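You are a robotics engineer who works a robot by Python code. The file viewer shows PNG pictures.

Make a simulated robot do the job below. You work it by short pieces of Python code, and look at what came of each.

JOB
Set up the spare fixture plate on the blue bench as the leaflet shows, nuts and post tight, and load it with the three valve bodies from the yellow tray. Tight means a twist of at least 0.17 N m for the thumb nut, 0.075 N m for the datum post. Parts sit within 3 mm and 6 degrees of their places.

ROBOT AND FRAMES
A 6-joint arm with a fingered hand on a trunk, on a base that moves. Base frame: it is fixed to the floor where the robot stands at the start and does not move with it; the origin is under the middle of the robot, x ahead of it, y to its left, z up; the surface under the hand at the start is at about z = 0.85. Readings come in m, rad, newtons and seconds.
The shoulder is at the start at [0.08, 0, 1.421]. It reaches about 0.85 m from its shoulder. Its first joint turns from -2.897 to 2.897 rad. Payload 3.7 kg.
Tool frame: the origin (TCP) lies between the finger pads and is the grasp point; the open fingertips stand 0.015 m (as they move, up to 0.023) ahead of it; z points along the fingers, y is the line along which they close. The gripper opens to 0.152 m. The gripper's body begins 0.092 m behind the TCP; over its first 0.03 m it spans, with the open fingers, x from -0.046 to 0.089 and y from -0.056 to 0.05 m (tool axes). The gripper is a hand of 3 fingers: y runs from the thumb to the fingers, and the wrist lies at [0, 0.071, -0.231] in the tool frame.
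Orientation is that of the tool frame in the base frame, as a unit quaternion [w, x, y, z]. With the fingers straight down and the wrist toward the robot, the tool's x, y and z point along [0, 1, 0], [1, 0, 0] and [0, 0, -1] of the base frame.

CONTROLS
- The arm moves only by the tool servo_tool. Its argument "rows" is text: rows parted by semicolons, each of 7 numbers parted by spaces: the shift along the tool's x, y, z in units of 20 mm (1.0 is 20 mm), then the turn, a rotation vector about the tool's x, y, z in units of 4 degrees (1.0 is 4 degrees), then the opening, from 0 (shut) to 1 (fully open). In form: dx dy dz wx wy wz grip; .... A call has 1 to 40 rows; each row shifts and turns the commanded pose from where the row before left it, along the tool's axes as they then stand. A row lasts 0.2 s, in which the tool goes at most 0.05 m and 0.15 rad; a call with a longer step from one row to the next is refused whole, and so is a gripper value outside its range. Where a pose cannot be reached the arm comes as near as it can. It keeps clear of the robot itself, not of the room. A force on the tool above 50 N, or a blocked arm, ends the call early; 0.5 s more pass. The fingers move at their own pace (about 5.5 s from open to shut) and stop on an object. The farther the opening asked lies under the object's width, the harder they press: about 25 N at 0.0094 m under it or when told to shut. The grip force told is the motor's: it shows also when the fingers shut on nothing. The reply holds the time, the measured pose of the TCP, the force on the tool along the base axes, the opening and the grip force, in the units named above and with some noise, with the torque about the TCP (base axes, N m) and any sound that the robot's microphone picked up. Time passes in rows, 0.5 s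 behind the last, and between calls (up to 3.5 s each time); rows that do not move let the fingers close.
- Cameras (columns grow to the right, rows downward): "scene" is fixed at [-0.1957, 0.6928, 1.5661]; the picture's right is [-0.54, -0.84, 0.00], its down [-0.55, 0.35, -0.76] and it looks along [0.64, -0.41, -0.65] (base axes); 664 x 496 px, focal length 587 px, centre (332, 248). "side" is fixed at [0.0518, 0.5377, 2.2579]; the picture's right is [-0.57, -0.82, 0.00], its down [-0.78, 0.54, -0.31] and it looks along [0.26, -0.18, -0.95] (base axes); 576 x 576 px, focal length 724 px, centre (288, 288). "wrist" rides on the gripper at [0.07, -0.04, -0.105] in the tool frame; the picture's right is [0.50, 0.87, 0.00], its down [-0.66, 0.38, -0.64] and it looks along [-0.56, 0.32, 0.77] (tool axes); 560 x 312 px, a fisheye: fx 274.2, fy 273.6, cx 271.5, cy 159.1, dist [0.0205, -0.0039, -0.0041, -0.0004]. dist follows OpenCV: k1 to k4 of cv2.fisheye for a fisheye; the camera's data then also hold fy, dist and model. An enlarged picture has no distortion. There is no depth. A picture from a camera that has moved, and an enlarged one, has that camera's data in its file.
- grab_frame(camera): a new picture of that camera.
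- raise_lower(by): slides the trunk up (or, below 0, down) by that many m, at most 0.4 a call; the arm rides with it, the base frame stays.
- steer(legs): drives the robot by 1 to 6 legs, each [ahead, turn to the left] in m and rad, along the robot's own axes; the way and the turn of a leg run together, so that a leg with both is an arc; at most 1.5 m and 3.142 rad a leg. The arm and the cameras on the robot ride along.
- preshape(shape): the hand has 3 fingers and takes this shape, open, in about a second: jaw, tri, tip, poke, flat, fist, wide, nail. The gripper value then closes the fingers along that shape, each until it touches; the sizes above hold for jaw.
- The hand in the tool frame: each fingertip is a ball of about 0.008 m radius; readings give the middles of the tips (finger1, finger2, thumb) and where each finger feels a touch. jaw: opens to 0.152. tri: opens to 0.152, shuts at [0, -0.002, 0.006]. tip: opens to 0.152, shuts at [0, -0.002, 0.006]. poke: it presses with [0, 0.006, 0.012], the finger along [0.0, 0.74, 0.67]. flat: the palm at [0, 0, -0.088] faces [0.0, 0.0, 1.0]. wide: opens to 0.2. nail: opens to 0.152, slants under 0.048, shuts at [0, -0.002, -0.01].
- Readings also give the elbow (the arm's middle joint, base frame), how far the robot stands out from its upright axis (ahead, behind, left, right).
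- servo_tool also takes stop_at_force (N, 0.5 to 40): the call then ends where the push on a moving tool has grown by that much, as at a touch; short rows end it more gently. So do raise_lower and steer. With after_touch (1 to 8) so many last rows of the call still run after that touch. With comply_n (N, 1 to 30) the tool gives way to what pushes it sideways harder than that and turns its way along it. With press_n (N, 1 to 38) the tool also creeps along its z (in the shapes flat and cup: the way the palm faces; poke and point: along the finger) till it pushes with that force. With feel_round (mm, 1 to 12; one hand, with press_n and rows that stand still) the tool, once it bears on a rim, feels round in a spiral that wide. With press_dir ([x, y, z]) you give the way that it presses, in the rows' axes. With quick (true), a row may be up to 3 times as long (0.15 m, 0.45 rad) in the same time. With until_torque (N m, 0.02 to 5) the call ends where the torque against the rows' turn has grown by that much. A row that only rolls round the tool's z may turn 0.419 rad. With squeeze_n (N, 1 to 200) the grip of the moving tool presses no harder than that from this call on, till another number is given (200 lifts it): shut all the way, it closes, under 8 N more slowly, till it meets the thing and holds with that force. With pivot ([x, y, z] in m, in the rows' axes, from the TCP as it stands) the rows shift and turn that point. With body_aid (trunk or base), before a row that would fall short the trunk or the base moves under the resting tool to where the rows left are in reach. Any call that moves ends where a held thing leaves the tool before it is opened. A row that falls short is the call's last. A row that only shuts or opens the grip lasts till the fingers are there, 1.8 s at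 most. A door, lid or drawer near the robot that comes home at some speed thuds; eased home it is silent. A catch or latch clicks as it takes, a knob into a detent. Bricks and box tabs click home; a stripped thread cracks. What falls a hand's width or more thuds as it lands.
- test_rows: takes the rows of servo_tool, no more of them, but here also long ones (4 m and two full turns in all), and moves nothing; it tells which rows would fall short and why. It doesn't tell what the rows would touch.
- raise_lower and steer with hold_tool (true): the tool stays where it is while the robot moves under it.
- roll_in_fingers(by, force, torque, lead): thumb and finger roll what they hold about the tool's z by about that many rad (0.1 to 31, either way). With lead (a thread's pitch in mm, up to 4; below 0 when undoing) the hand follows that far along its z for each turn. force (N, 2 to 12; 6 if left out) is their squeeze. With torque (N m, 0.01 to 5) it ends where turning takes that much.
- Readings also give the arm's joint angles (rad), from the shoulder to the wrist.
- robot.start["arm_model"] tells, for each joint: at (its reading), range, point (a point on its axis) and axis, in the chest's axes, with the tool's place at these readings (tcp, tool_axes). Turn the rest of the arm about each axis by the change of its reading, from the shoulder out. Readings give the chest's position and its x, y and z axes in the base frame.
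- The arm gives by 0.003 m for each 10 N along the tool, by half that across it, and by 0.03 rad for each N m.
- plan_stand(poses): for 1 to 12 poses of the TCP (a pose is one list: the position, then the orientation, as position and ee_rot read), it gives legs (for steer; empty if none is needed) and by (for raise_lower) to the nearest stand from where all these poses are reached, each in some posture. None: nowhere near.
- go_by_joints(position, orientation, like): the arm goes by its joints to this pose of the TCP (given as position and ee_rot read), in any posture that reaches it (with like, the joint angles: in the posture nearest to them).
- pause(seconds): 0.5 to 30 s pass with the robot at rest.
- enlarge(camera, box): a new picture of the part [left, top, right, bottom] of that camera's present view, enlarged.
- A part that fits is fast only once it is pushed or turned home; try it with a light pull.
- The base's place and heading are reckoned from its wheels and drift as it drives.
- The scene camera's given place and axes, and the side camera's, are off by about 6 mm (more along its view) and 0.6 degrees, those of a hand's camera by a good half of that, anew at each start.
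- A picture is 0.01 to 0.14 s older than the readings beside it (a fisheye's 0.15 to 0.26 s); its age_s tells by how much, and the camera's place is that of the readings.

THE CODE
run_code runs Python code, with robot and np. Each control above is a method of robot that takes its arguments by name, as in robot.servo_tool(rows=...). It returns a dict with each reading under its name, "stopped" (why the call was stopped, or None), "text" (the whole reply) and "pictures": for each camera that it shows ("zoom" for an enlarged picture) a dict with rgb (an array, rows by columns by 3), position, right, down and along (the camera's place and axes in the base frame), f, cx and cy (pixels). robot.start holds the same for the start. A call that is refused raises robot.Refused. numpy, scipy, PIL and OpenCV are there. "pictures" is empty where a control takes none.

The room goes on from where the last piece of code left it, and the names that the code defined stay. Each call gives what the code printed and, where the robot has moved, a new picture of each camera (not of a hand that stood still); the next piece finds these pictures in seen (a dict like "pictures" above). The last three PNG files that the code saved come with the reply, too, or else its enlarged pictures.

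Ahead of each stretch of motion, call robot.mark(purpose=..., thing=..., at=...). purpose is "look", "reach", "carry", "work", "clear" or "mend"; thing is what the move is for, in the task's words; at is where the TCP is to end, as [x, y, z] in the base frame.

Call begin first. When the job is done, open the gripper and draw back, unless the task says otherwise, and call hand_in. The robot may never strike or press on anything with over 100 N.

Request:
begin()

```text
The code runs in /workdir/runs/start0.
t: 0.0
position: [0.4117, 0.4373, 1.0724]
ee_rot: [0.0, 0.707, 0.708, -0.002]
wrist_force: [1.2, 0.1, -0.6]
torque: [-0.01, 0.0, 0.02]
grip_width: 0.1518
grip_force: 0.0
shape: jaw
fingertips: [[0.0731, 0.042, 0.006], [-0.0731, 0.0424, 0.0066], [-0.0014, -0.0848, 0.0066]]
joint angles: [-0.827, 1.239, 0.0, 0.316, 0.55, -2.011, 0.949]
elbow: [0.3049, 0.2472, 1.3412]
trunk travel left (down, up): [-0.781, 0.059]
robot x, y, heading: [0.0007, 0.0004, -0.004]
stands out: [0.545, 0.268, 0.534, 0.304]
chest position: [-0.0004, 0.0003, 1.4197]
chest axes: [[1.0, 0.0, 0.0], [0.0, 1.0, -0.0002], [0.0, 0.0002, 1.0]]
at 0 s; pictures: scene, wrist, side
```

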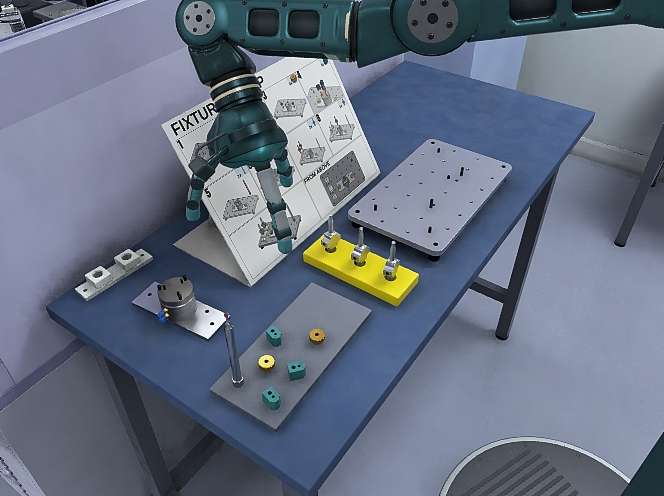

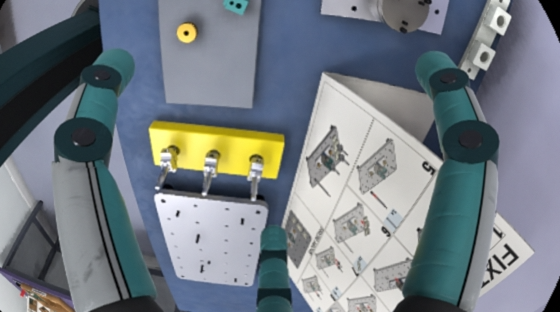

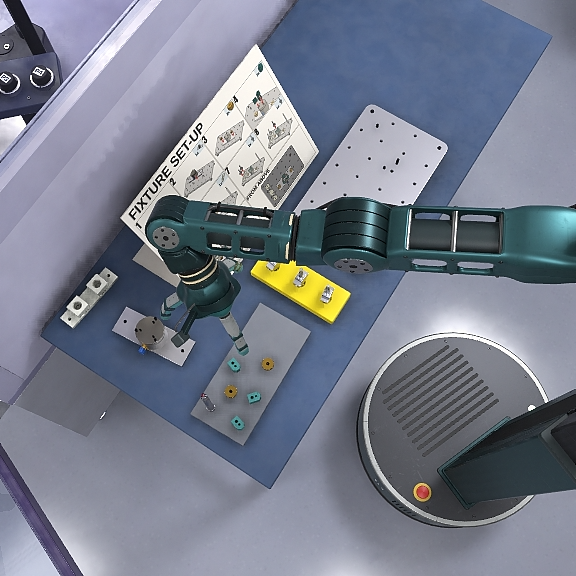

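```python
from PIL import Image
print(robot.start.keys())
print(robot.start['arm_model'])
for k,v in robot.start['pictures'].items():
    print(k,{a:b for a,b in v.items() if a!='rgb'})
def zoom(cam,box,name=None):
    r=robot.enlarge(camera=cam,box=box)
    p=r['pictures']['zoom']
    if name: Image.fromarray(p['rgb']).save(name)
    return p
p=zoom('scene',[160,50,390,290],'a.png')
print(p['rgb'].shape,{a:b for a,b in p.items() if a!='rgb'})
p=zoom('side',[120,40,330,250],'b.png')
p=zoom('wrist',[280,60,540,312],'c.png')
```

```text
dict_keys(['stopped', 'text', 't', 'position', 'ee_rot', 'wrist_force', 'torque', 'grip_width', 'grip_force', 'shape', 'fingertips', 'joint angles', 'elbow', 'trunk travel left (down, up)', 'robot x, y, heading', 'stands out', 'chest position', 'chest axes', 'pictures', 'arm_model'])
{'at': [-0.82711, 1.23883, 0.0, 0.31538, 0.54978, -2.0101, 0.94859], 'range': [[-2.86234, 2.86234], [-1.15192, 2.16421], [0.0, 0.0], [0.03491, 2.56563], [-2.86234, 2.86234], [-2.00713, 0.95993], [-3.00197, 3.00197]], 'point': [[0.08, -0.0002, 0.0983], [0.08, -0.0002, 0.0001], [0.1455, 0.071, -0.0333], [0.3062, 0.2457, -0.078], [0.3625, 0.3069, -0.1144], [0.4829, 0.4378, -0.1173], [0.4378, 0.4377, -0.1708]], 'axis': [[0.0, 0.0002, -1.0], [0.7359, -0.677, -0.0001], [0.0, 0.0, 0.0], [0.7359, -0.677, -0.0001], [0.6769, 0.7358, -0.0164], [0.6216, -0.5835, -0.5225], [-0.6445, -0.002, -0.7646]], 'slides': [False, False, False, False, False, False, False], 'tcp': [0.4117, 0.4373, -0.3477], 'tool_axes': [[-0.0006, 1.0, -0.0021], [1.0, 0.0006, -0.0023], [-0.0023, -0.0021, -1.0]]}
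scene {'position': array([-0.1957,  0.6928,  1.5661]), 'right': array([-0.5386, -0.8426,  0.    ]), 'down': array([-0.5477,  0.3501, -0.7599]), 'along': array([ 0.6403, -0.4093, -0.65  ]), 'f': 586.9, 'cx': 332.0, 'cy': 248.0, 'age_s': 0.021}
wrist {'position': array([0.3726, 0.5088, 1.1776]), 'right': array([ 0.8656,  0.5006, -0.0027]), 'down': array([ 0.3844, -0.6611,  0.6444]), 'along': array([ 0.3208, -0.5589, -0.7647]), 'f': 274.2, 'cx': 271.5, 'cy': 159.1, 'fy': 273.6, 'dist': array([ 0.0205, -0.0039, -0.0041, -0.0004]), 'model': 'fisheye', 'age_s': 0.225}
side {'position': array([0.0518, 0.5377, 2.2579]), 'right': array([-0.5704, -0.8214,  0.    ]), 'down': array([-0.7807,  0.5422, -0.3108]), 'along': array([ 0.2553, -0.1773, -0.9505]), 'f': 724.4, 'cx': 288.0, 'cy': 288.0, 'age_s': 0.018}
(496, 664, 3) {'position': array([-0.1957,  0.6928,  1.5661]), 'right': array([-0.5386, -0.8426,  0.    ]), 'down': array([-0.5477,  0.3501, -0.7599]), 'along': array([ 0.6403, -0.4093, -0.65  ]), 'f': 1212.9, 'cx': 449.8, 'cy': 409.2, 'age_s': 0.021}
at 0 s; pictures: a.png, b.png, c.png
```

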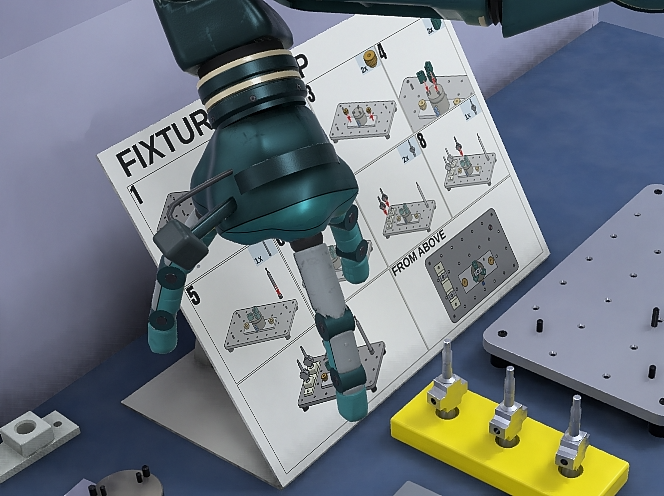

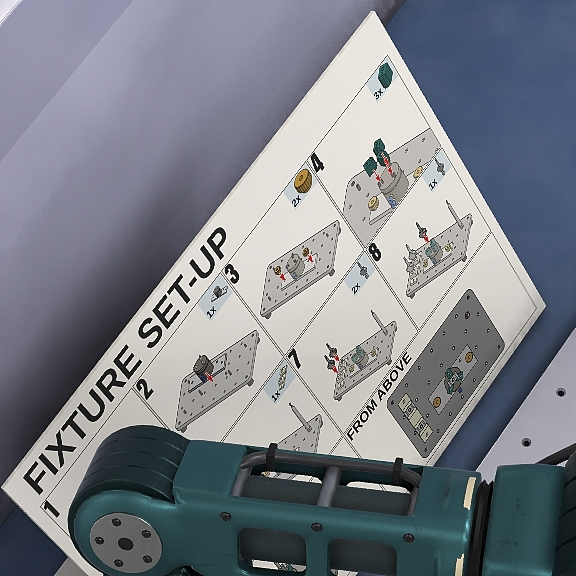

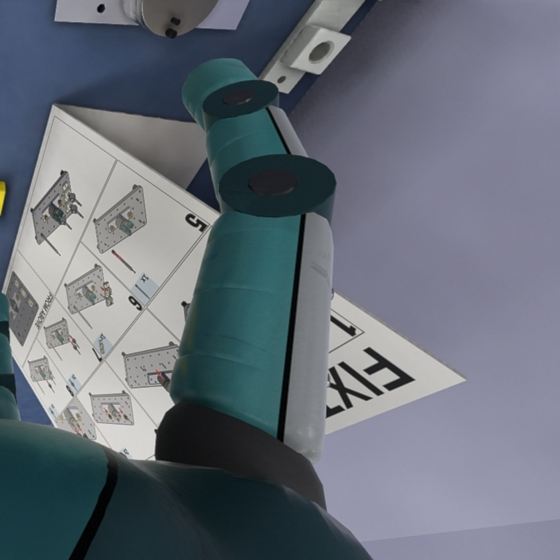

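```python
import cv2
from scipy.spatial.transform import Rotation as Rot
np.set_printoptions(precision=4,suppress=True)
def ray(p,u,v):
    if p.get('model')=='fisheye':
        K=np.array([[p['f'],0,p['cx']],[0,p['fy'],p['cy']],[0,0,1]])
        x,y=cv2.fisheye.undistortPoints(np.array([[[u,v]]],float),K,np.array(p['dist']))[0,0]
    else:
        x=(u-p['cx'])/p['f']; y=(v-p['cy'])/p.get('fy',p['f'])
    d=x*np.array(p['right'])+y*np.array(p['down'])+np.array(p['along'])
    return np.array(p['position']),d/np.linalg.norm(d)
def onz(p,u,v,z):
    o,d=ray(p,u,v); return o+d*(z-o[2])/d[2]
def tri(rs):
    A=np.zeros((3,3));b=np.zeros(3)
    for o,d in rs:
        M=np.eye(3)-np.outer(d,d);A+=M;b+=M@o
    x=np.linalg.solve(A,b)
    return x,[round(float(np.linalg.norm(np.cross(x-o,d))),4) for o,d in rs]
def proj(p,X):
    X=np.asarray(X,float);D=X-np.array(p['position'])
    x=D@np.array(p['right']);y=D@np.array(p['down']);z=D@np.array(p['along'])
    if p.get('model')=='fisheye':
        r=np.hypot(x,y)+1e-12;th=np.arctan2(r,z);k=p['dist']
        td=th*(1+k[0]*th**2+k[1]*th**4+k[2]*th**6+k[3]*th**8)
        return np.stack([p['cx']+p['f']*td*x/r,p['cy']+p['fy']*td*y/r],-1)
    return np.stack([p['cx']+p['f']*x/z,p['cy']+p.get('fy',p['f'])*y/z],-1)
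S0=robot.start['pictures']
for a,b in [((162,123),(121,217)),((381,174),(319,151)),((311,496),(271,488)),((594,112),(551,37)),((46,307),(41,332))]:
    print(tri([ray(S0['scene'],*a),ray(S0['side'],*b)]))
print(tri([ray(S0['scene'],251,287),ray(S0['wrist'],324,72)]))
p=zoom('scene',[270,60,370,135],'a.png')
p=zoom('scene',[280,100,380,175],'b.png')
p=zoom('scene',[290,140,390,215],'c.png')
```

```text
(array([0.6169, 0.4836, 1.1328]), [0.0041, 0.0041])
(array([0.6351, 0.045 , 0.8758]), [0.0056, 0.0056])
(array([0.1227, 0.524 , 0.8471]), [0.0028, 0.0028])
(array([ 0.5661, -0.5477,  0.8847]), [0.0066, 0.0066])
(array([0.6328, 0.7311, 0.857 ]), [0.0027, 0.0027])
(array([0.4916, 0.4252, 0.8568]), [0.0055, 0.0055])
at 0 s; pictures: a.png, b.png, c.png
```

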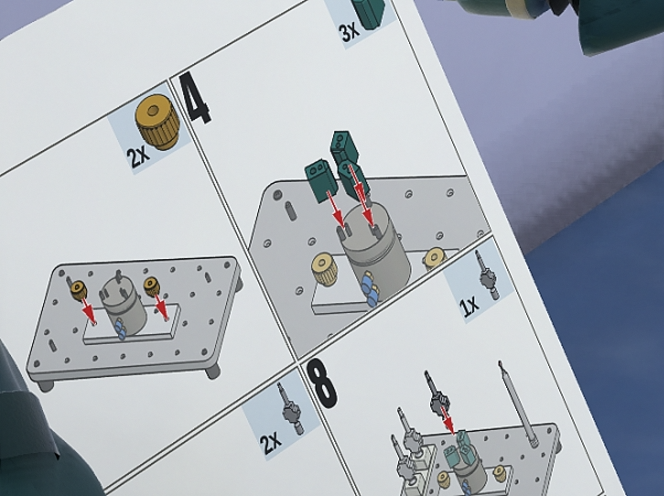

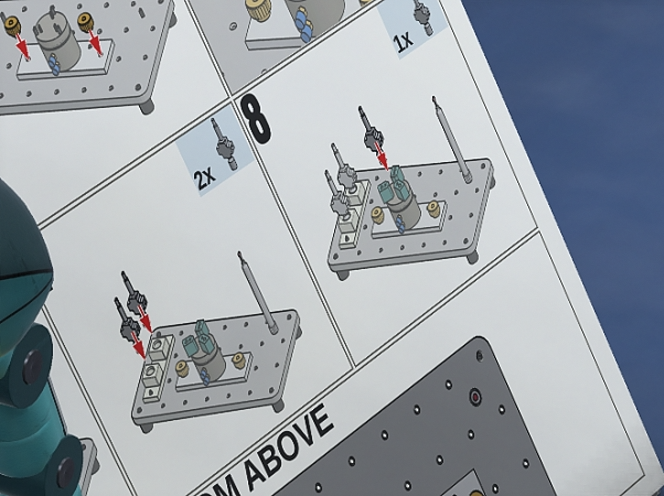

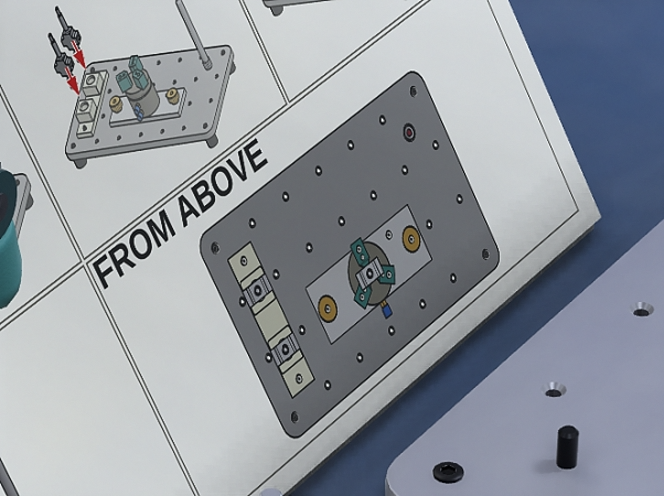

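```python
def warp(p,O,U,V,W,H):
    # plane picture: O + U*i/W + V*j/H
    i,j=np.meshgrid((np.arange(W)+.5)/W,(np.arange(H)+.5)/H)
    X=np.array(O)+i[...,None]*np.array(U)+j[...,None]*np.array(V)
    uv=proj(p,X).astype(np.float32)
    im=cv2.remap(p['rgb'],uv[...,0]-.5,uv[...,1]-.5,cv2.INTER_CUBIC)
    h,w=p['rgb'].shape[:2]
    m=(uv[...,0]>2)&(uv[...,0]<w-2)&(uv[...,1]>2)&(uv[...,1]<h-2)
    return im,m
def mosaic(cam,box,s=5):
    base=S0[cam]; h,w=base['rgb'].shape[:2]
    tw,th=w/s,h/s
    W=int((box[2]-box[0])*s);H=int((box[3]-box[1])*s)
    out=np.zeros((H,W,3),np.uint8)
    P=dict(base);P['f']=base['f']*s;P['cx']=(base['cx']-box[0])*s;P['cy']=(base['cy']-box[1])*s
    y=box[1]-2
    while y<box[3]:
        x=box[0]-2
        while x<box[2]:
            x0=min(max(x,0),w-tw);y0=min(max(y,0),h-th)
            z=zoom(cam,[int(x0),int(y0),int(x0+tw),int(y0+th)])
            k=z['f']/P['f']
            uu,vv=np.meshgrid(np.arange(W)+.5,np.arange(H)+.5)
            u=((uu-P['cx'])*k+z['cx']).astype(np.float32);v=((vv-P['cy'])*k+z['cy']).astype(np.float32)
            im=cv2.remap(z['rgb'],u-.5,v-.5,cv2.INTER_CUBIC)
            m=(u>3)&(u<w-3)&(v>3)&(v<h-3)
            out[m]=im[m]
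            x+=tw-4
        y+=th-4
    P['rgb']=out
    return P
Msc=mosaic('scene',[150,40,400,300]); Msi=mosaic('side',[110,35,330,300])
TL=np.array([0.6169,0.4836,1.1328]);BL=np.array([0.4916,0.4252,0.8568]);BR=np.array([0.6351,0.045,0.8758])
U=BR-BL;V=BL-TL
for M,n in((Msc,'a.png'),(Msi,'b.png')):
    im,m=warp(M,TL-.04*U-.04*V,1.08*U,1.08*V,1600,1200);Image.fromarray(im).save(n)
```

```text
at 0 s; pictures: a.png, b.png
```

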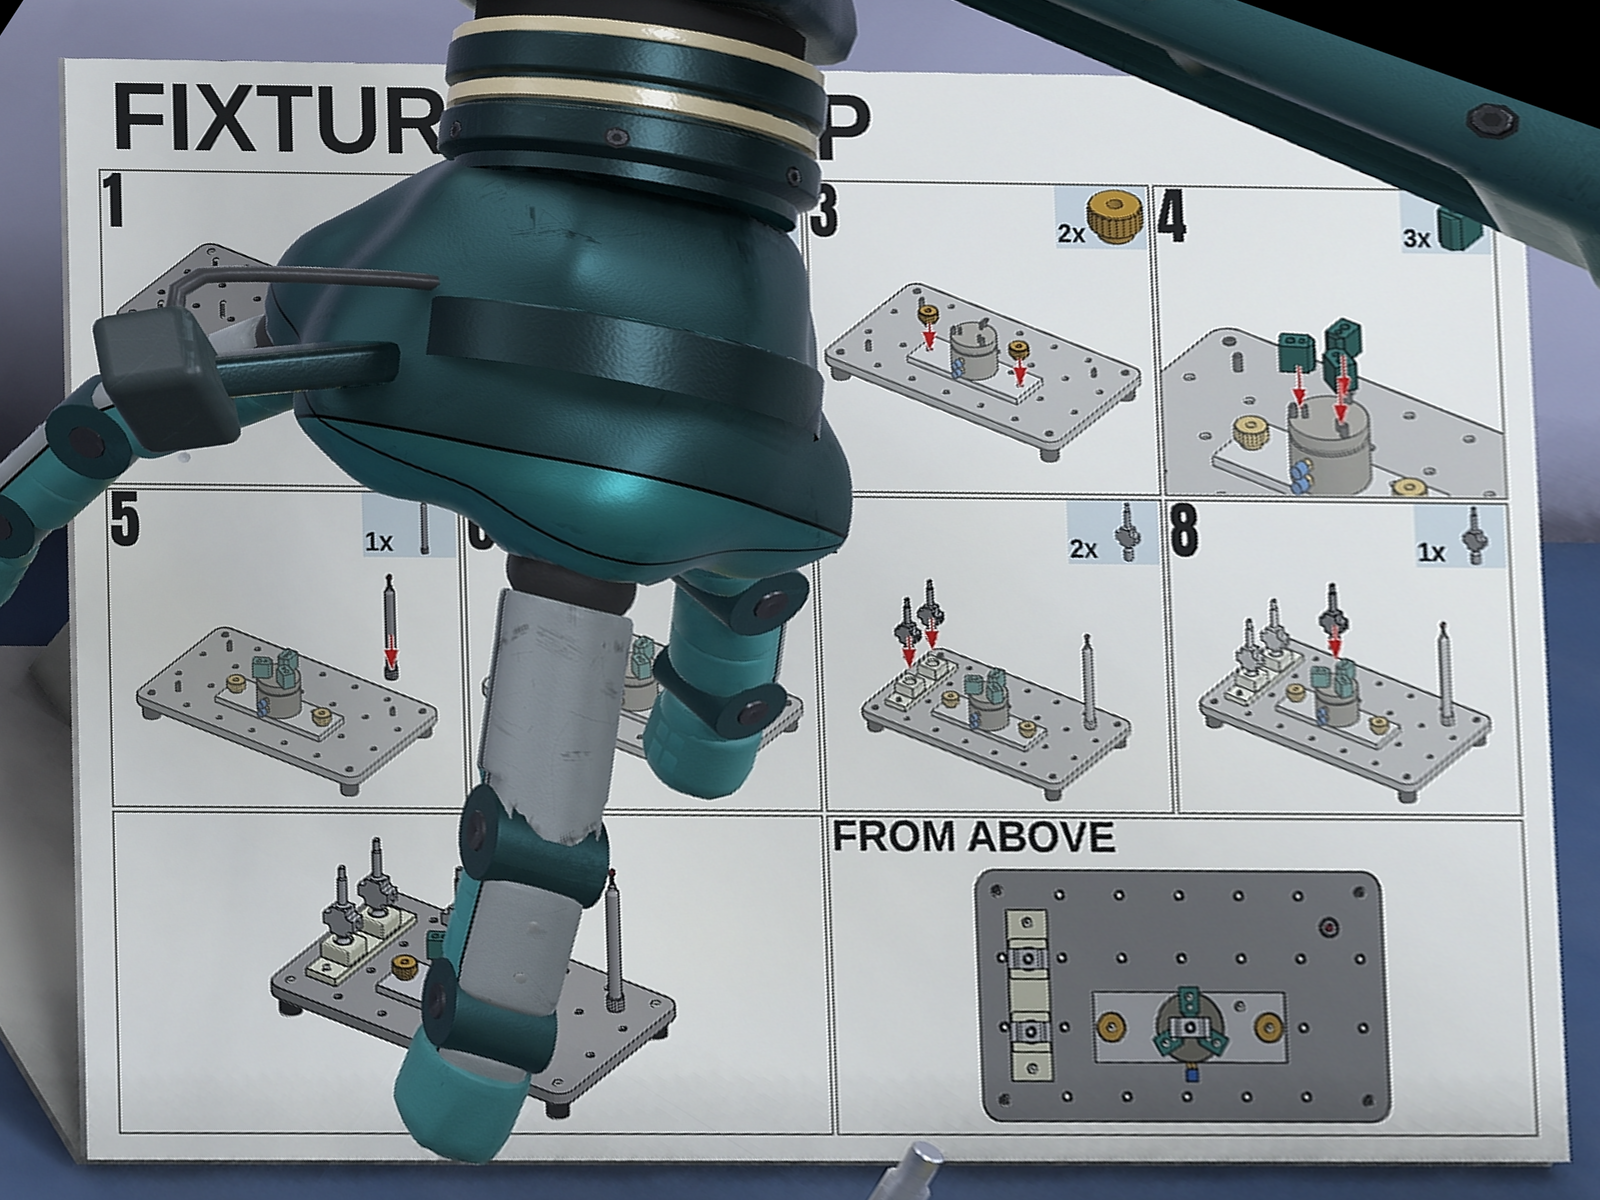

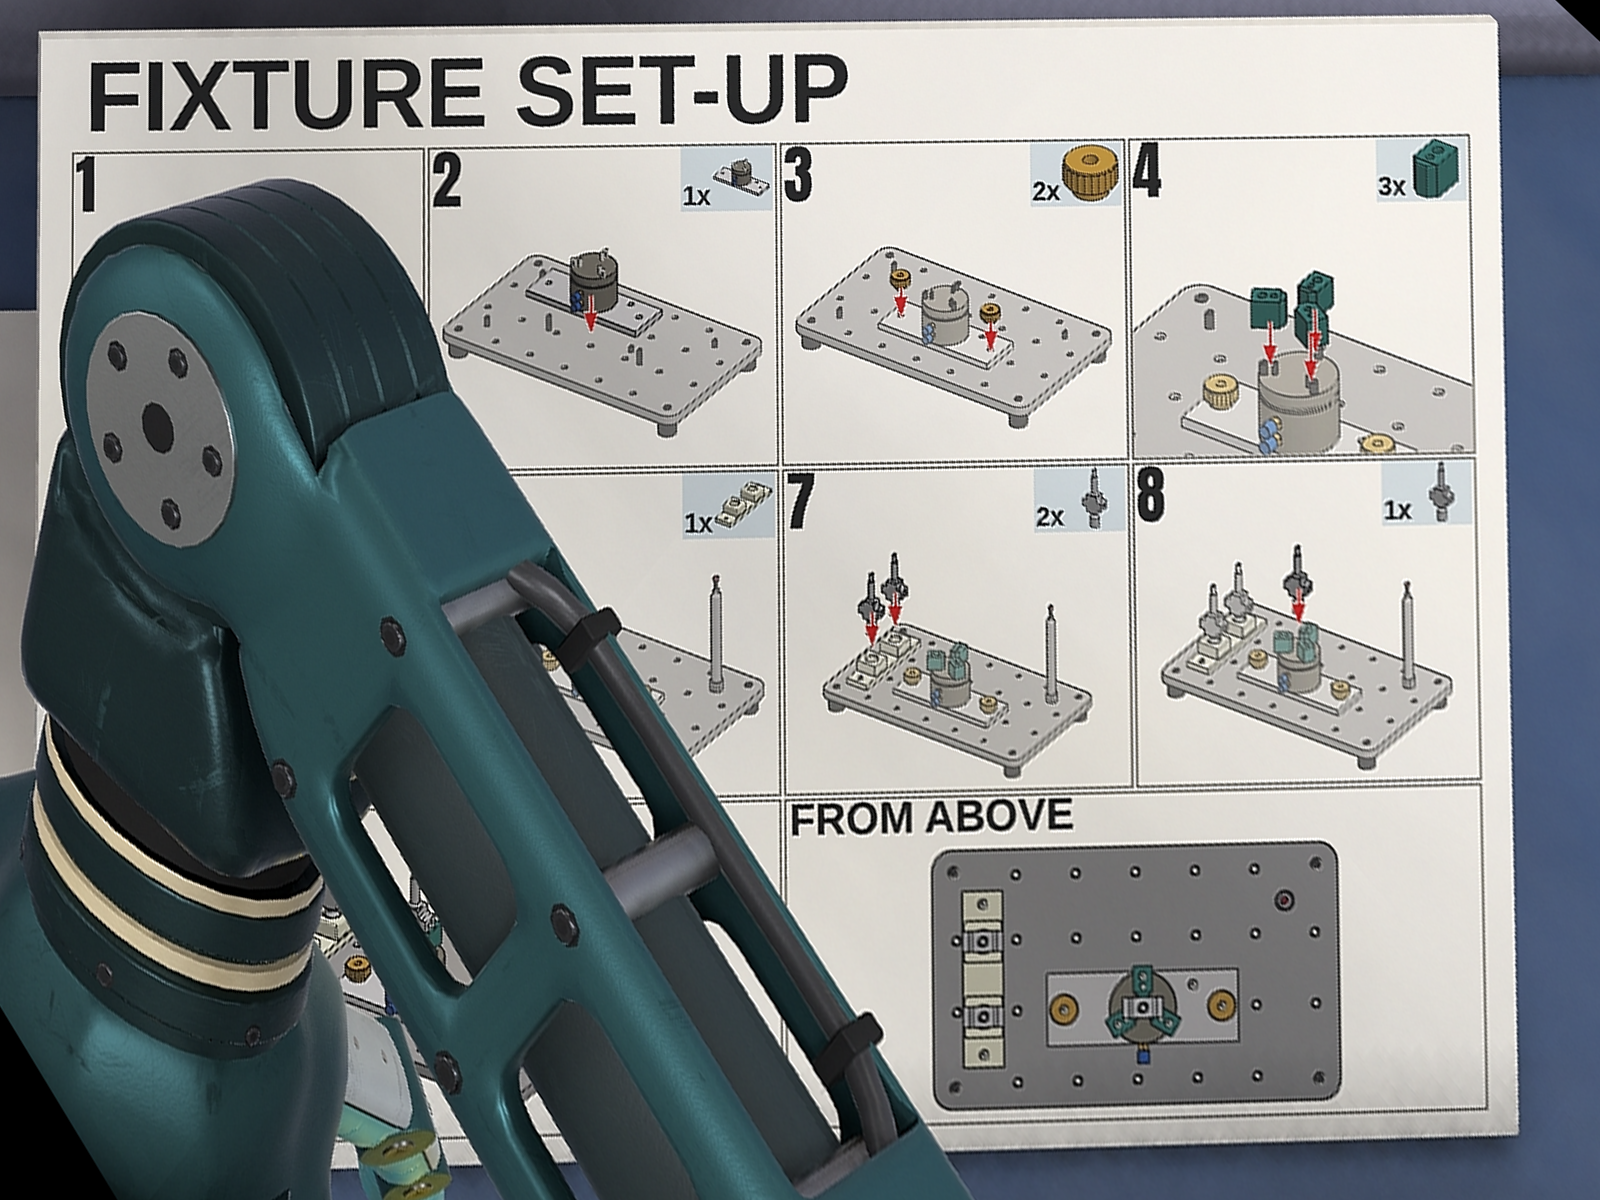

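```python
Psc=mosaic('scene',[60,230,340,430],6); Image.fromarray(Psc['rgb']).save('a.png')
Psi=mosaic('side',[50,250,360,450],5); Image.fromarray(Psi['rgb']).save('b.png')
Fsc=mosaic('scene',[295,130,520,310],6); Image.fromarray(Fsc['rgb']).save('c.png')
```

```text
at 0 s; pictures: a.png, b.png, c.png
```

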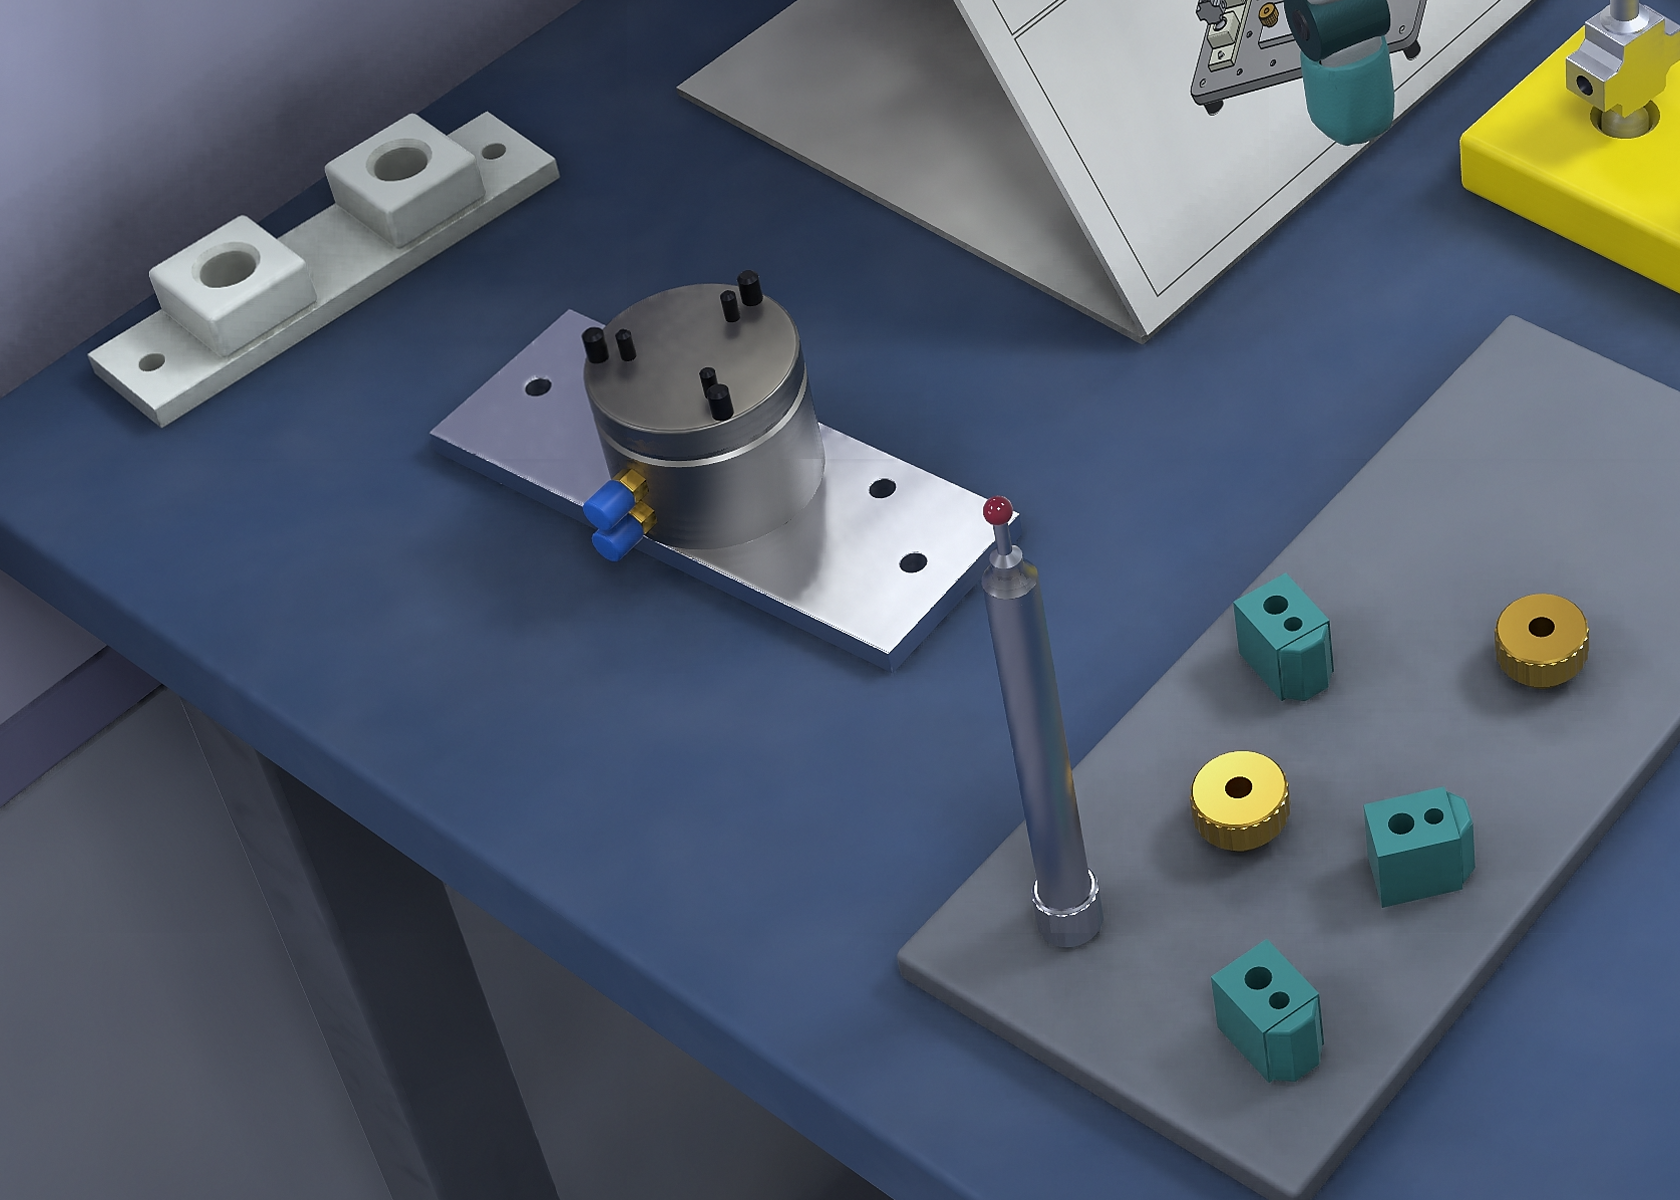

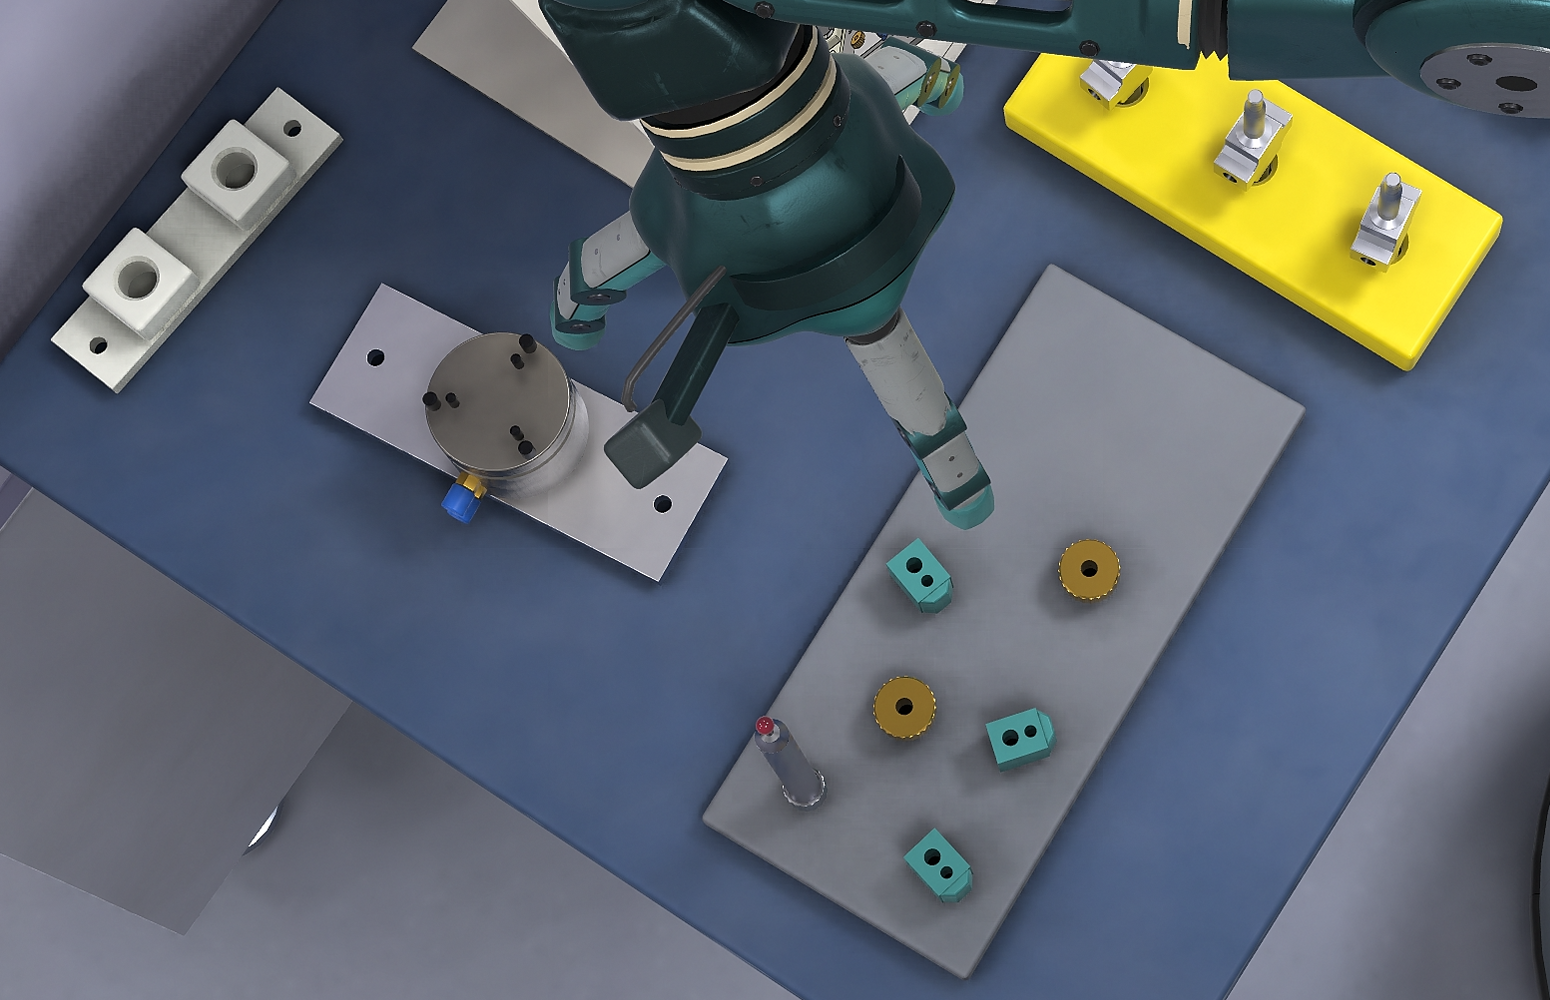

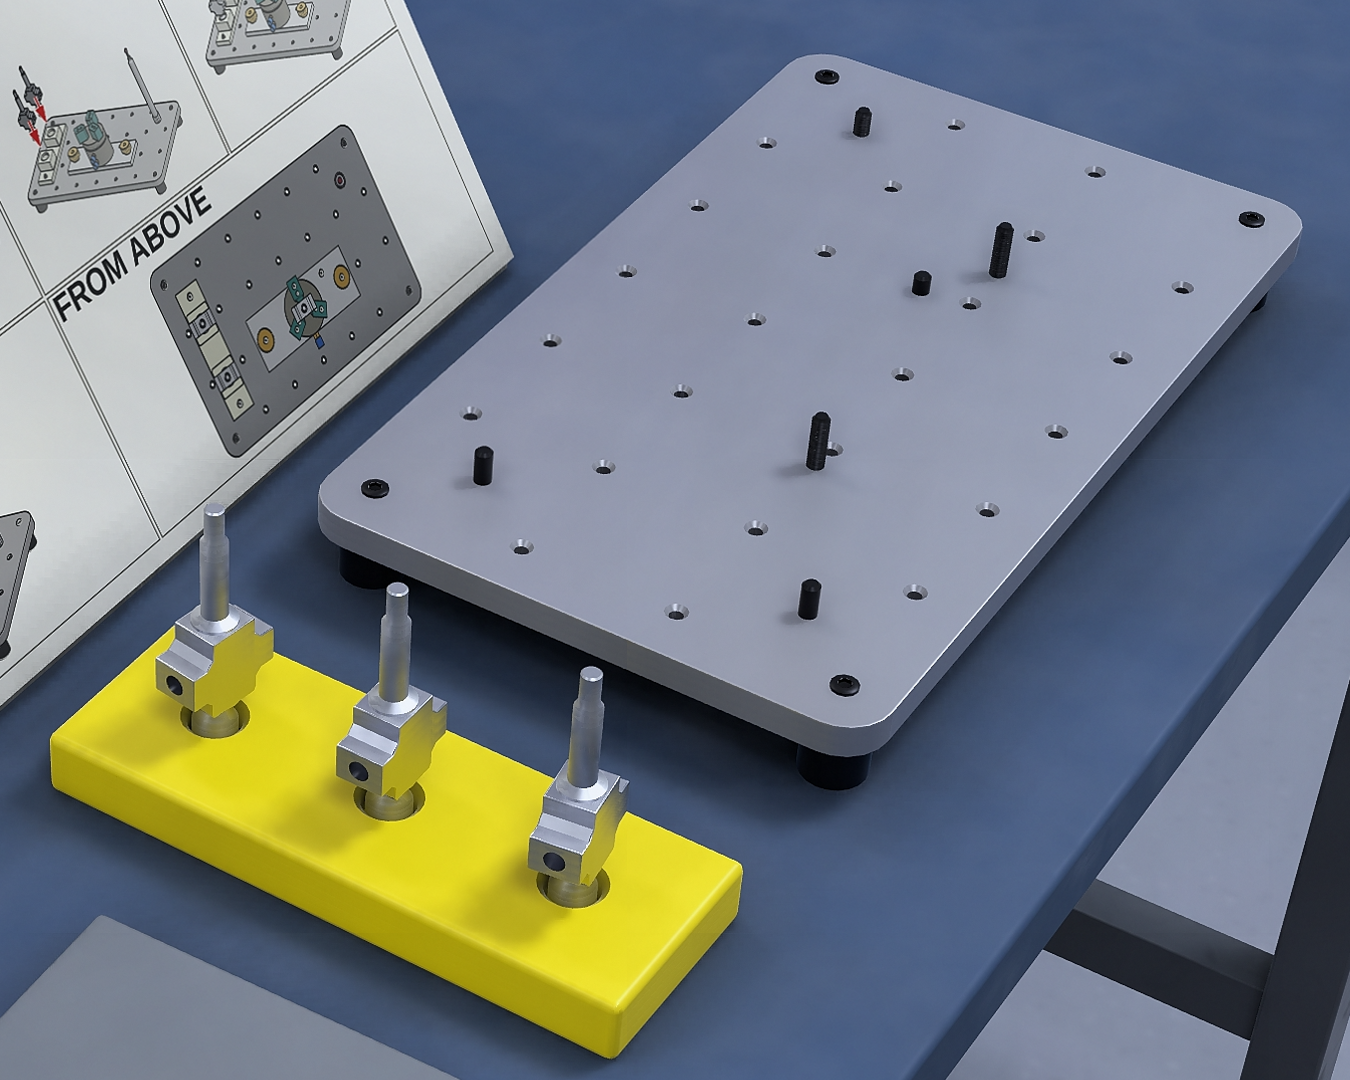

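```python
Fsi=mosaic('side',[300,95,460,215],6); Image.fromarray(Fsi['rgb']).save('a.png')
w1=zoom('wrist',[140,170,280,300],'b.png')
w2=zoom('wrist',[140,0,290,130],'c.png')
print({a:b for a,b in w1.items() if a!='rgb'},w1['rgb'].shape)
print({a:b for a,b in w2.items() if a!='rgb'},w2['rgb'].shape)
r=robot.grab_frame(camera='wrist');print(r['text'],r.keys());print({a:b for a,b in r['pictures']['wrist'].items() if a!='rgb'})
```

```text
{'position': array([0.3726, 0.5088, 1.1776]), 'right': array([ 0.8656,  0.5006, -0.0027]), 'down': array([ 0.3844, -0.6611,  0.6444]), 'along': array([ 0.3208, -0.5589, -0.7647]), 'f': 925.2, 'cx': 528.5, 'cy': -22.4, 'age_s': 0.225} (560, 560, 3)
{'position': array([0.3726, 0.5088, 1.1776]), 'right': array([ 0.8656,  0.5006, -0.0027]), 'down': array([ 0.3844, -0.6611,  0.6444]), 'along': array([ 0.3208, -0.5589, -0.7647]), 'f': 842.7, 'cx': 496.0, 'cy': 625.6, 'age_s': 0.225} (560, 560, 3)
taken dict_keys(['stopped', 'text', 'taken', 'pictures'])
{'position': array([0.3726, 0.5088, 1.1776]), 'right': array([ 0.8656,  0.5006, -0.0027]), 'down': array([ 0.3844, -0.6611,  0.6444]), 'along': array([ 0.3208, -0.5589, -0.7647]), 'f': 274.2, 'cx': 271.5, 'cy': 159.1, 'fy': 273.6, 'dist': array([ 0.0205, -0.0039, -0.0041, -0.0004]), 'model': 'fisheye', 'age_s': 0.225}
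at 0 s; pictures: a.png, b.png, c.png
```

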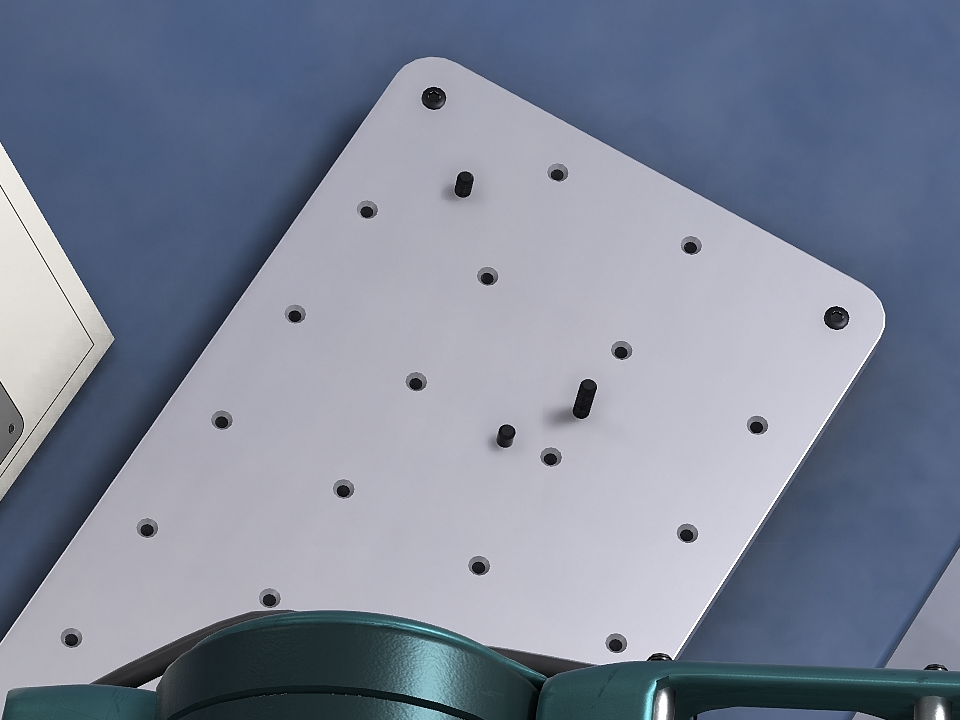

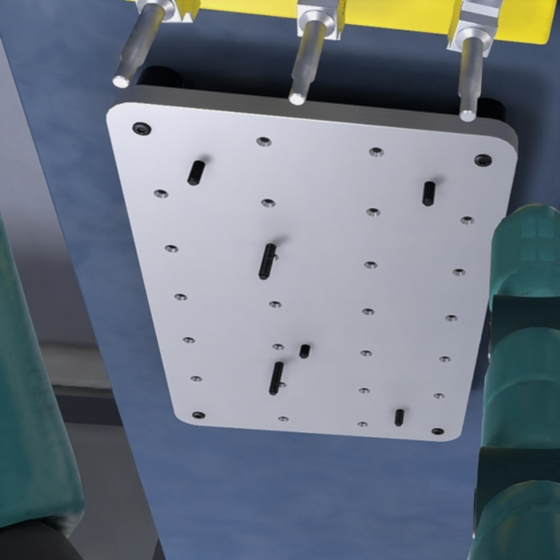

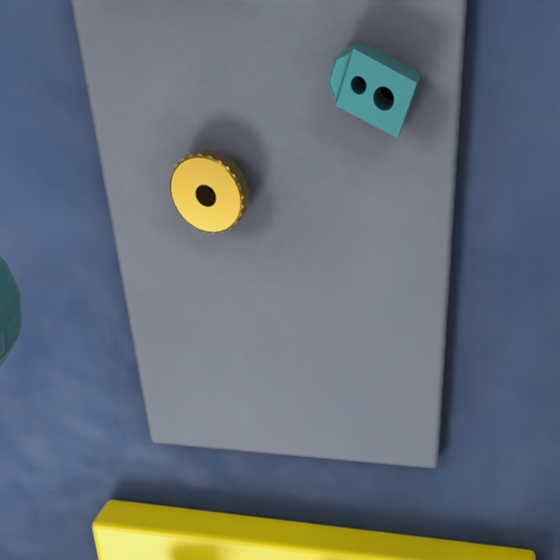

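```python
from scipy.optimize import least_squares
def strip(p): return {a:b for a,b in p.items() if a!='rgb'}
OBS=[]  # cam, pic, name, uv, sigma px, view id
def add(cam,p,d,s=1.0,view=None):
    for n,uv in d.items(): OBS.append((cam,strip(p),n,np.array(uv,float),s,view))
def grid(rows):
    d={}
    for r,(c0,l) in rows.items():
        for k,uv in enumerate(l):
            if uv: d[f'H{r}{c0+k}']=uv
    return d
add('scene',Fsc,grid({0:(1,[(471,413),(550,340),(626,271),(698,205),(767,143)]),1:(0,[(521,547),(604,467),(682,391),(756,319),(826,251),(892,186),(956,124)]),2:(0,[(676,610),(756,528),None,(903,374),(970,303),(1034,236),(1095,172)]),3:(1,[(915,592),(988,509),(1056,431),(1121,357),(1183,287)])}))
add('side',Fsi,grid({0:(1,[(71,637),(147,527),(222,420),(295,313),(367,209)]),1:(2,[(269,597),(343,489),(416,381),(487,276),(558,172)]),2:(3,[(479,565),(551,456),(622,350),(691,245)]),3:(3,[(616,643),(687,533),(757,425)])}))
add('wrist',w1,grid({3:(1,[(161,193),(171,248),(180,297),(188,340),(196,379)]),2:(0,[(264,142),(268,203),None,(275,304),(278,347),None,(283,419)]),1:(0,[(376,152),(373,212),(371,265),(368,312),(366,353),(364,391),(362,424)]),0:(1,[(467,220),(459,272),(451,318),(445,359),(439,396)])}),view=0)
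add('scene',Psc,dict(nA=(1541,627),nB=(1238,787),j1b=(1275,604),j1s=(1293,624),j2b=(1401,823),j2s=(1433,816),j3b=(1258,977),j3s=(1279,1000),ball=(997,510),ch1=(538,386),ch2=(913,562),cc1=(570,309),cc2=(430,433),cc3=(890,654),cc4=(1019,514),bh1=(152,362),bh2=(494,151),bs1=(227,264),bs2=(399,160)))
add('side',Psi,dict(nA=(1089,568),nB=(904,706),j1b=(914,565),j1s=(927,580),j2b=(1010,737),j2s=(1030,731),j3b=(932,857),j3s=(946,872),ball=(765,725),ch1=(376,357),ch2=(663,504),cc1=(381,283),cc2=(309,403),cc3=(658,581),cc4=(728,458),bh1=(98,345),bh2=(292,128),bs1=(137,278),bs2=(235,168),v2t=(1255,96),v3t=(1393,179)))
add('wrist',w2,dict(nA=(205.5,195.5),j1b=(383.5,98),j1s=(358.5,85)),view=0)
add('scene',Fsc,dict(v1t=(214,509),v2t=(397,589),v3t=(591,674)))
add('wrist',w1,dict(v1t=(467.5,116),v2t=(297,99),v3t=(120,82)),view=0)
CAL={c:np.zeros(6) for c in ('scene','side','wrist')}
def fix(p,d):
    R=np.stack([p['right'],p['down'],p['along']],1)
    u,_,vt=np.linalg.svd(R);R=u@vt
    q=dict(p);q['position']=np.array(p['position'])+R@d[:3]
    R2=R@Rot.from_rotvec(d[3:]).as_matrix()
    q['right'],q['down'],q['along']=R2[:,0],R2[:,1],R2[:,2]
    return q
def C(cam,p): return fix(p,CAL[cam])
PT={};EXTRA=[];VD={}
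SAMEZ=[lambda n:n[0]=='H',lambda n:n in('nA','nB'),lambda n:n in('j1b','j1s','j2b','j2s','j3b','j3s'),lambda n:n in('ch1','ch2','ch3','cc1','cc2','cc3','cc4'),lambda n:n in('bh1','bh2'),lambda n:n in('bs1','bs2'),lambda n:n in('v1t','v2t','v3t')]
def BA(verbose=True):
    names=sorted({o[2] for o in OBS})
    names=[n for n in names if sum(o[2]==n for o in OBS)>1]
    obs=[o for o in OBS if o[2] in names]
    views=sorted({o[5] for o in obs if o[5] is not None})
    X0=[tri([ray(C(o[0],o[1]),*o[3]) for o in obs if o[2]==n])[0] for n in names]
    cams=list(CAL);ix={n:i for i,n in enumerate(names)}
    groups={}
    for o in obs: groups.setdefault((o[0],o[5],o[1]['f'],o[1]['cx'],o[1]['cy'],tuple(o[1]['position'])),[]).append(o)
    G=[(g[0][0],g[0][1],g[0][5],np.array([ix[o[2]] for o in g]),np.array([o[3] for o in g]),np.array([o[4] for o in g])) for g in groups.values()]
    nv=len(views)
    def res(x,detail=False):
        cal=x[:18].reshape(3,6);vd=x[18:18+6*nv].reshape(nv,6);X=x[18+6*nv:].reshape(-1,3);r=[]
        for cam,p,v,ii,uv,s in G:
            d=cal[cams.index(cam)].copy()
            if v is not None: d+=vd[views.index(v)]
            e=proj(fix(p,d),X[ii])-uv
            if detail: print(cam,v,'rms',np.sqrt((e**2).mean()).round(2),[(names[i],ee.round(1).tolist()) for i,ee in zip(ii,e) if np.abs(ee).max()>2])
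            r.append((e/s[:,None]).ravel())
        r.append(cal[0]/[.005,.005,.009,.008,.008,.008]);r.append(cal[1]/[.005,.005,.009,.008,.008,.008]);r.append(cal[2]/[.003,.003,.004,.005,.005,.005])
        r.append((vd/[.0003,.0003,.0003,.001,.001,.001]).ravel())
        for f in SAMEZ:
            z=X[[ix[n] for n in names if f(n)],2]
            if len(z)>1:r.append((z-z.mean())/.0001)
        for f in EXTRA: r.append(np.atleast_1d(f({n:X[ix[n]] for n in names})))
        return np.concatenate(r)
    x0=np.concatenate([np.concatenate([CAL[c] for c in cams]),np.zeros(6*nv),np.ravel(X0)])
    s=least_squares(res,x0,x_scale=.001,loss='soft_l1',f_scale=2)
    for i,c in enumerate(cams): CAL[c]=s.x[6*i:6*i+6]
    for i,v in enumerate(views): VD[v]=s.x[18+6*i:24+6*i]
    for n in names: PT[n]=s.x[18+6*nv:].reshape(-1,3)[ix[n]]
    if verbose: res(s.x,True);print(CAL);print(VD)
BA()
for n,v in PT.items(): print(n,v)
```

```text
scene None rms 0.26 []
side None rms 0.23 []
wrist 0 rms 0.26 []
scene None rms 0.28 []
side None rms 0.35 []
wrist 0 rms 0.14 []
{'scene': array([-0.0039, -0.0015,  0.0041, -0.0093, -0.0036,  0.0012]), 'side': array([-0.0002,  0.001 , -0.0047,  0.004 ,  0.0006,  0.0044]), 'wrist': array([-0.0014,  0.    ,  0.0012,  0.0009,  0.0005, -0.0037])}
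{0: array([-0.    ,  0.    ,  0.    ,  0.    ,  0.    , -0.0001])}
H01 [0.5539 0.1263 0.8796]
H02 [0.5732 0.0798 0.8796]
H03 [0.592  0.0333 0.8796]
H04 [ 0.6115 -0.0134  0.8796]
H05 [ 0.6304 -0.06    0.8796]
H10 [0.4881 0.154  0.8796]
H11 [0.5071 0.1073 0.8796]
H12 [0.5266 0.0606 0.8796]
H13 [0.5454 0.0141 0.8796]
H14 [ 0.5646 -0.0326  0.8796]
H15 [ 0.5838 -0.079   0.8796]
H16 [ 0.6029 -0.1258  0.8796]
H20 [0.4374 0.1326 0.8796]
H21 [0.456  0.0863 0.8796]
H23 [ 0.4943 -0.007   0.8796]
H24 [ 0.5136 -0.0536  0.8796]
H25 [ 0.5325 -0.1     0.8796]
H26 [ 0.5517 -0.1465  0.8796]
H31 [0.4047 0.0654 0.8796]
H32 [0.4239 0.0186 0.8796]
H33 [ 0.443  -0.0279  0.8796]
H34 [ 0.4622 -0.0745  0.8796]
H35 [ 0.4813 -0.1211  0.8796]
ball [0.3161 0.5351 1.0041]
bh1 [0.6314 0.6711 0.8556]
bh2 [0.6665 0.5596 0.8556]
bs1 [0.64   0.643  0.8724]
bs2 [0.6576 0.5875 0.8724]
cc1 [0.5883 0.5639 0.8555]
cc2 [0.5617 0.6136 0.8555]
cc3 [0.4194 0.5378 0.8555]
cc4 [0.4459 0.4885 0.8555]
ch1 [0.5629 0.582  0.8555]
ch2 [0.4452 0.5198 0.8555]
j1b [0.3623 0.453  0.8775]
j1s [0.3542 0.4522 0.8775]
j2b [0.285  0.4601 0.8775]
j2s [0.2826 0.4525 0.8775]
j3b [0.2644 0.5098 0.8775]
j3s [0.2563 0.5087 0.8775]
nA [0.3231 0.3974 0.8723]
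nB [0.3194 0.4866 0.8724]
v1t [0.4822 0.271  0.9475]
v2t [0.4243 0.2476 0.9475]
v3t [0.3663 0.224  0.9475]
at 0 s; pictures: none, as the robot has not moved
```

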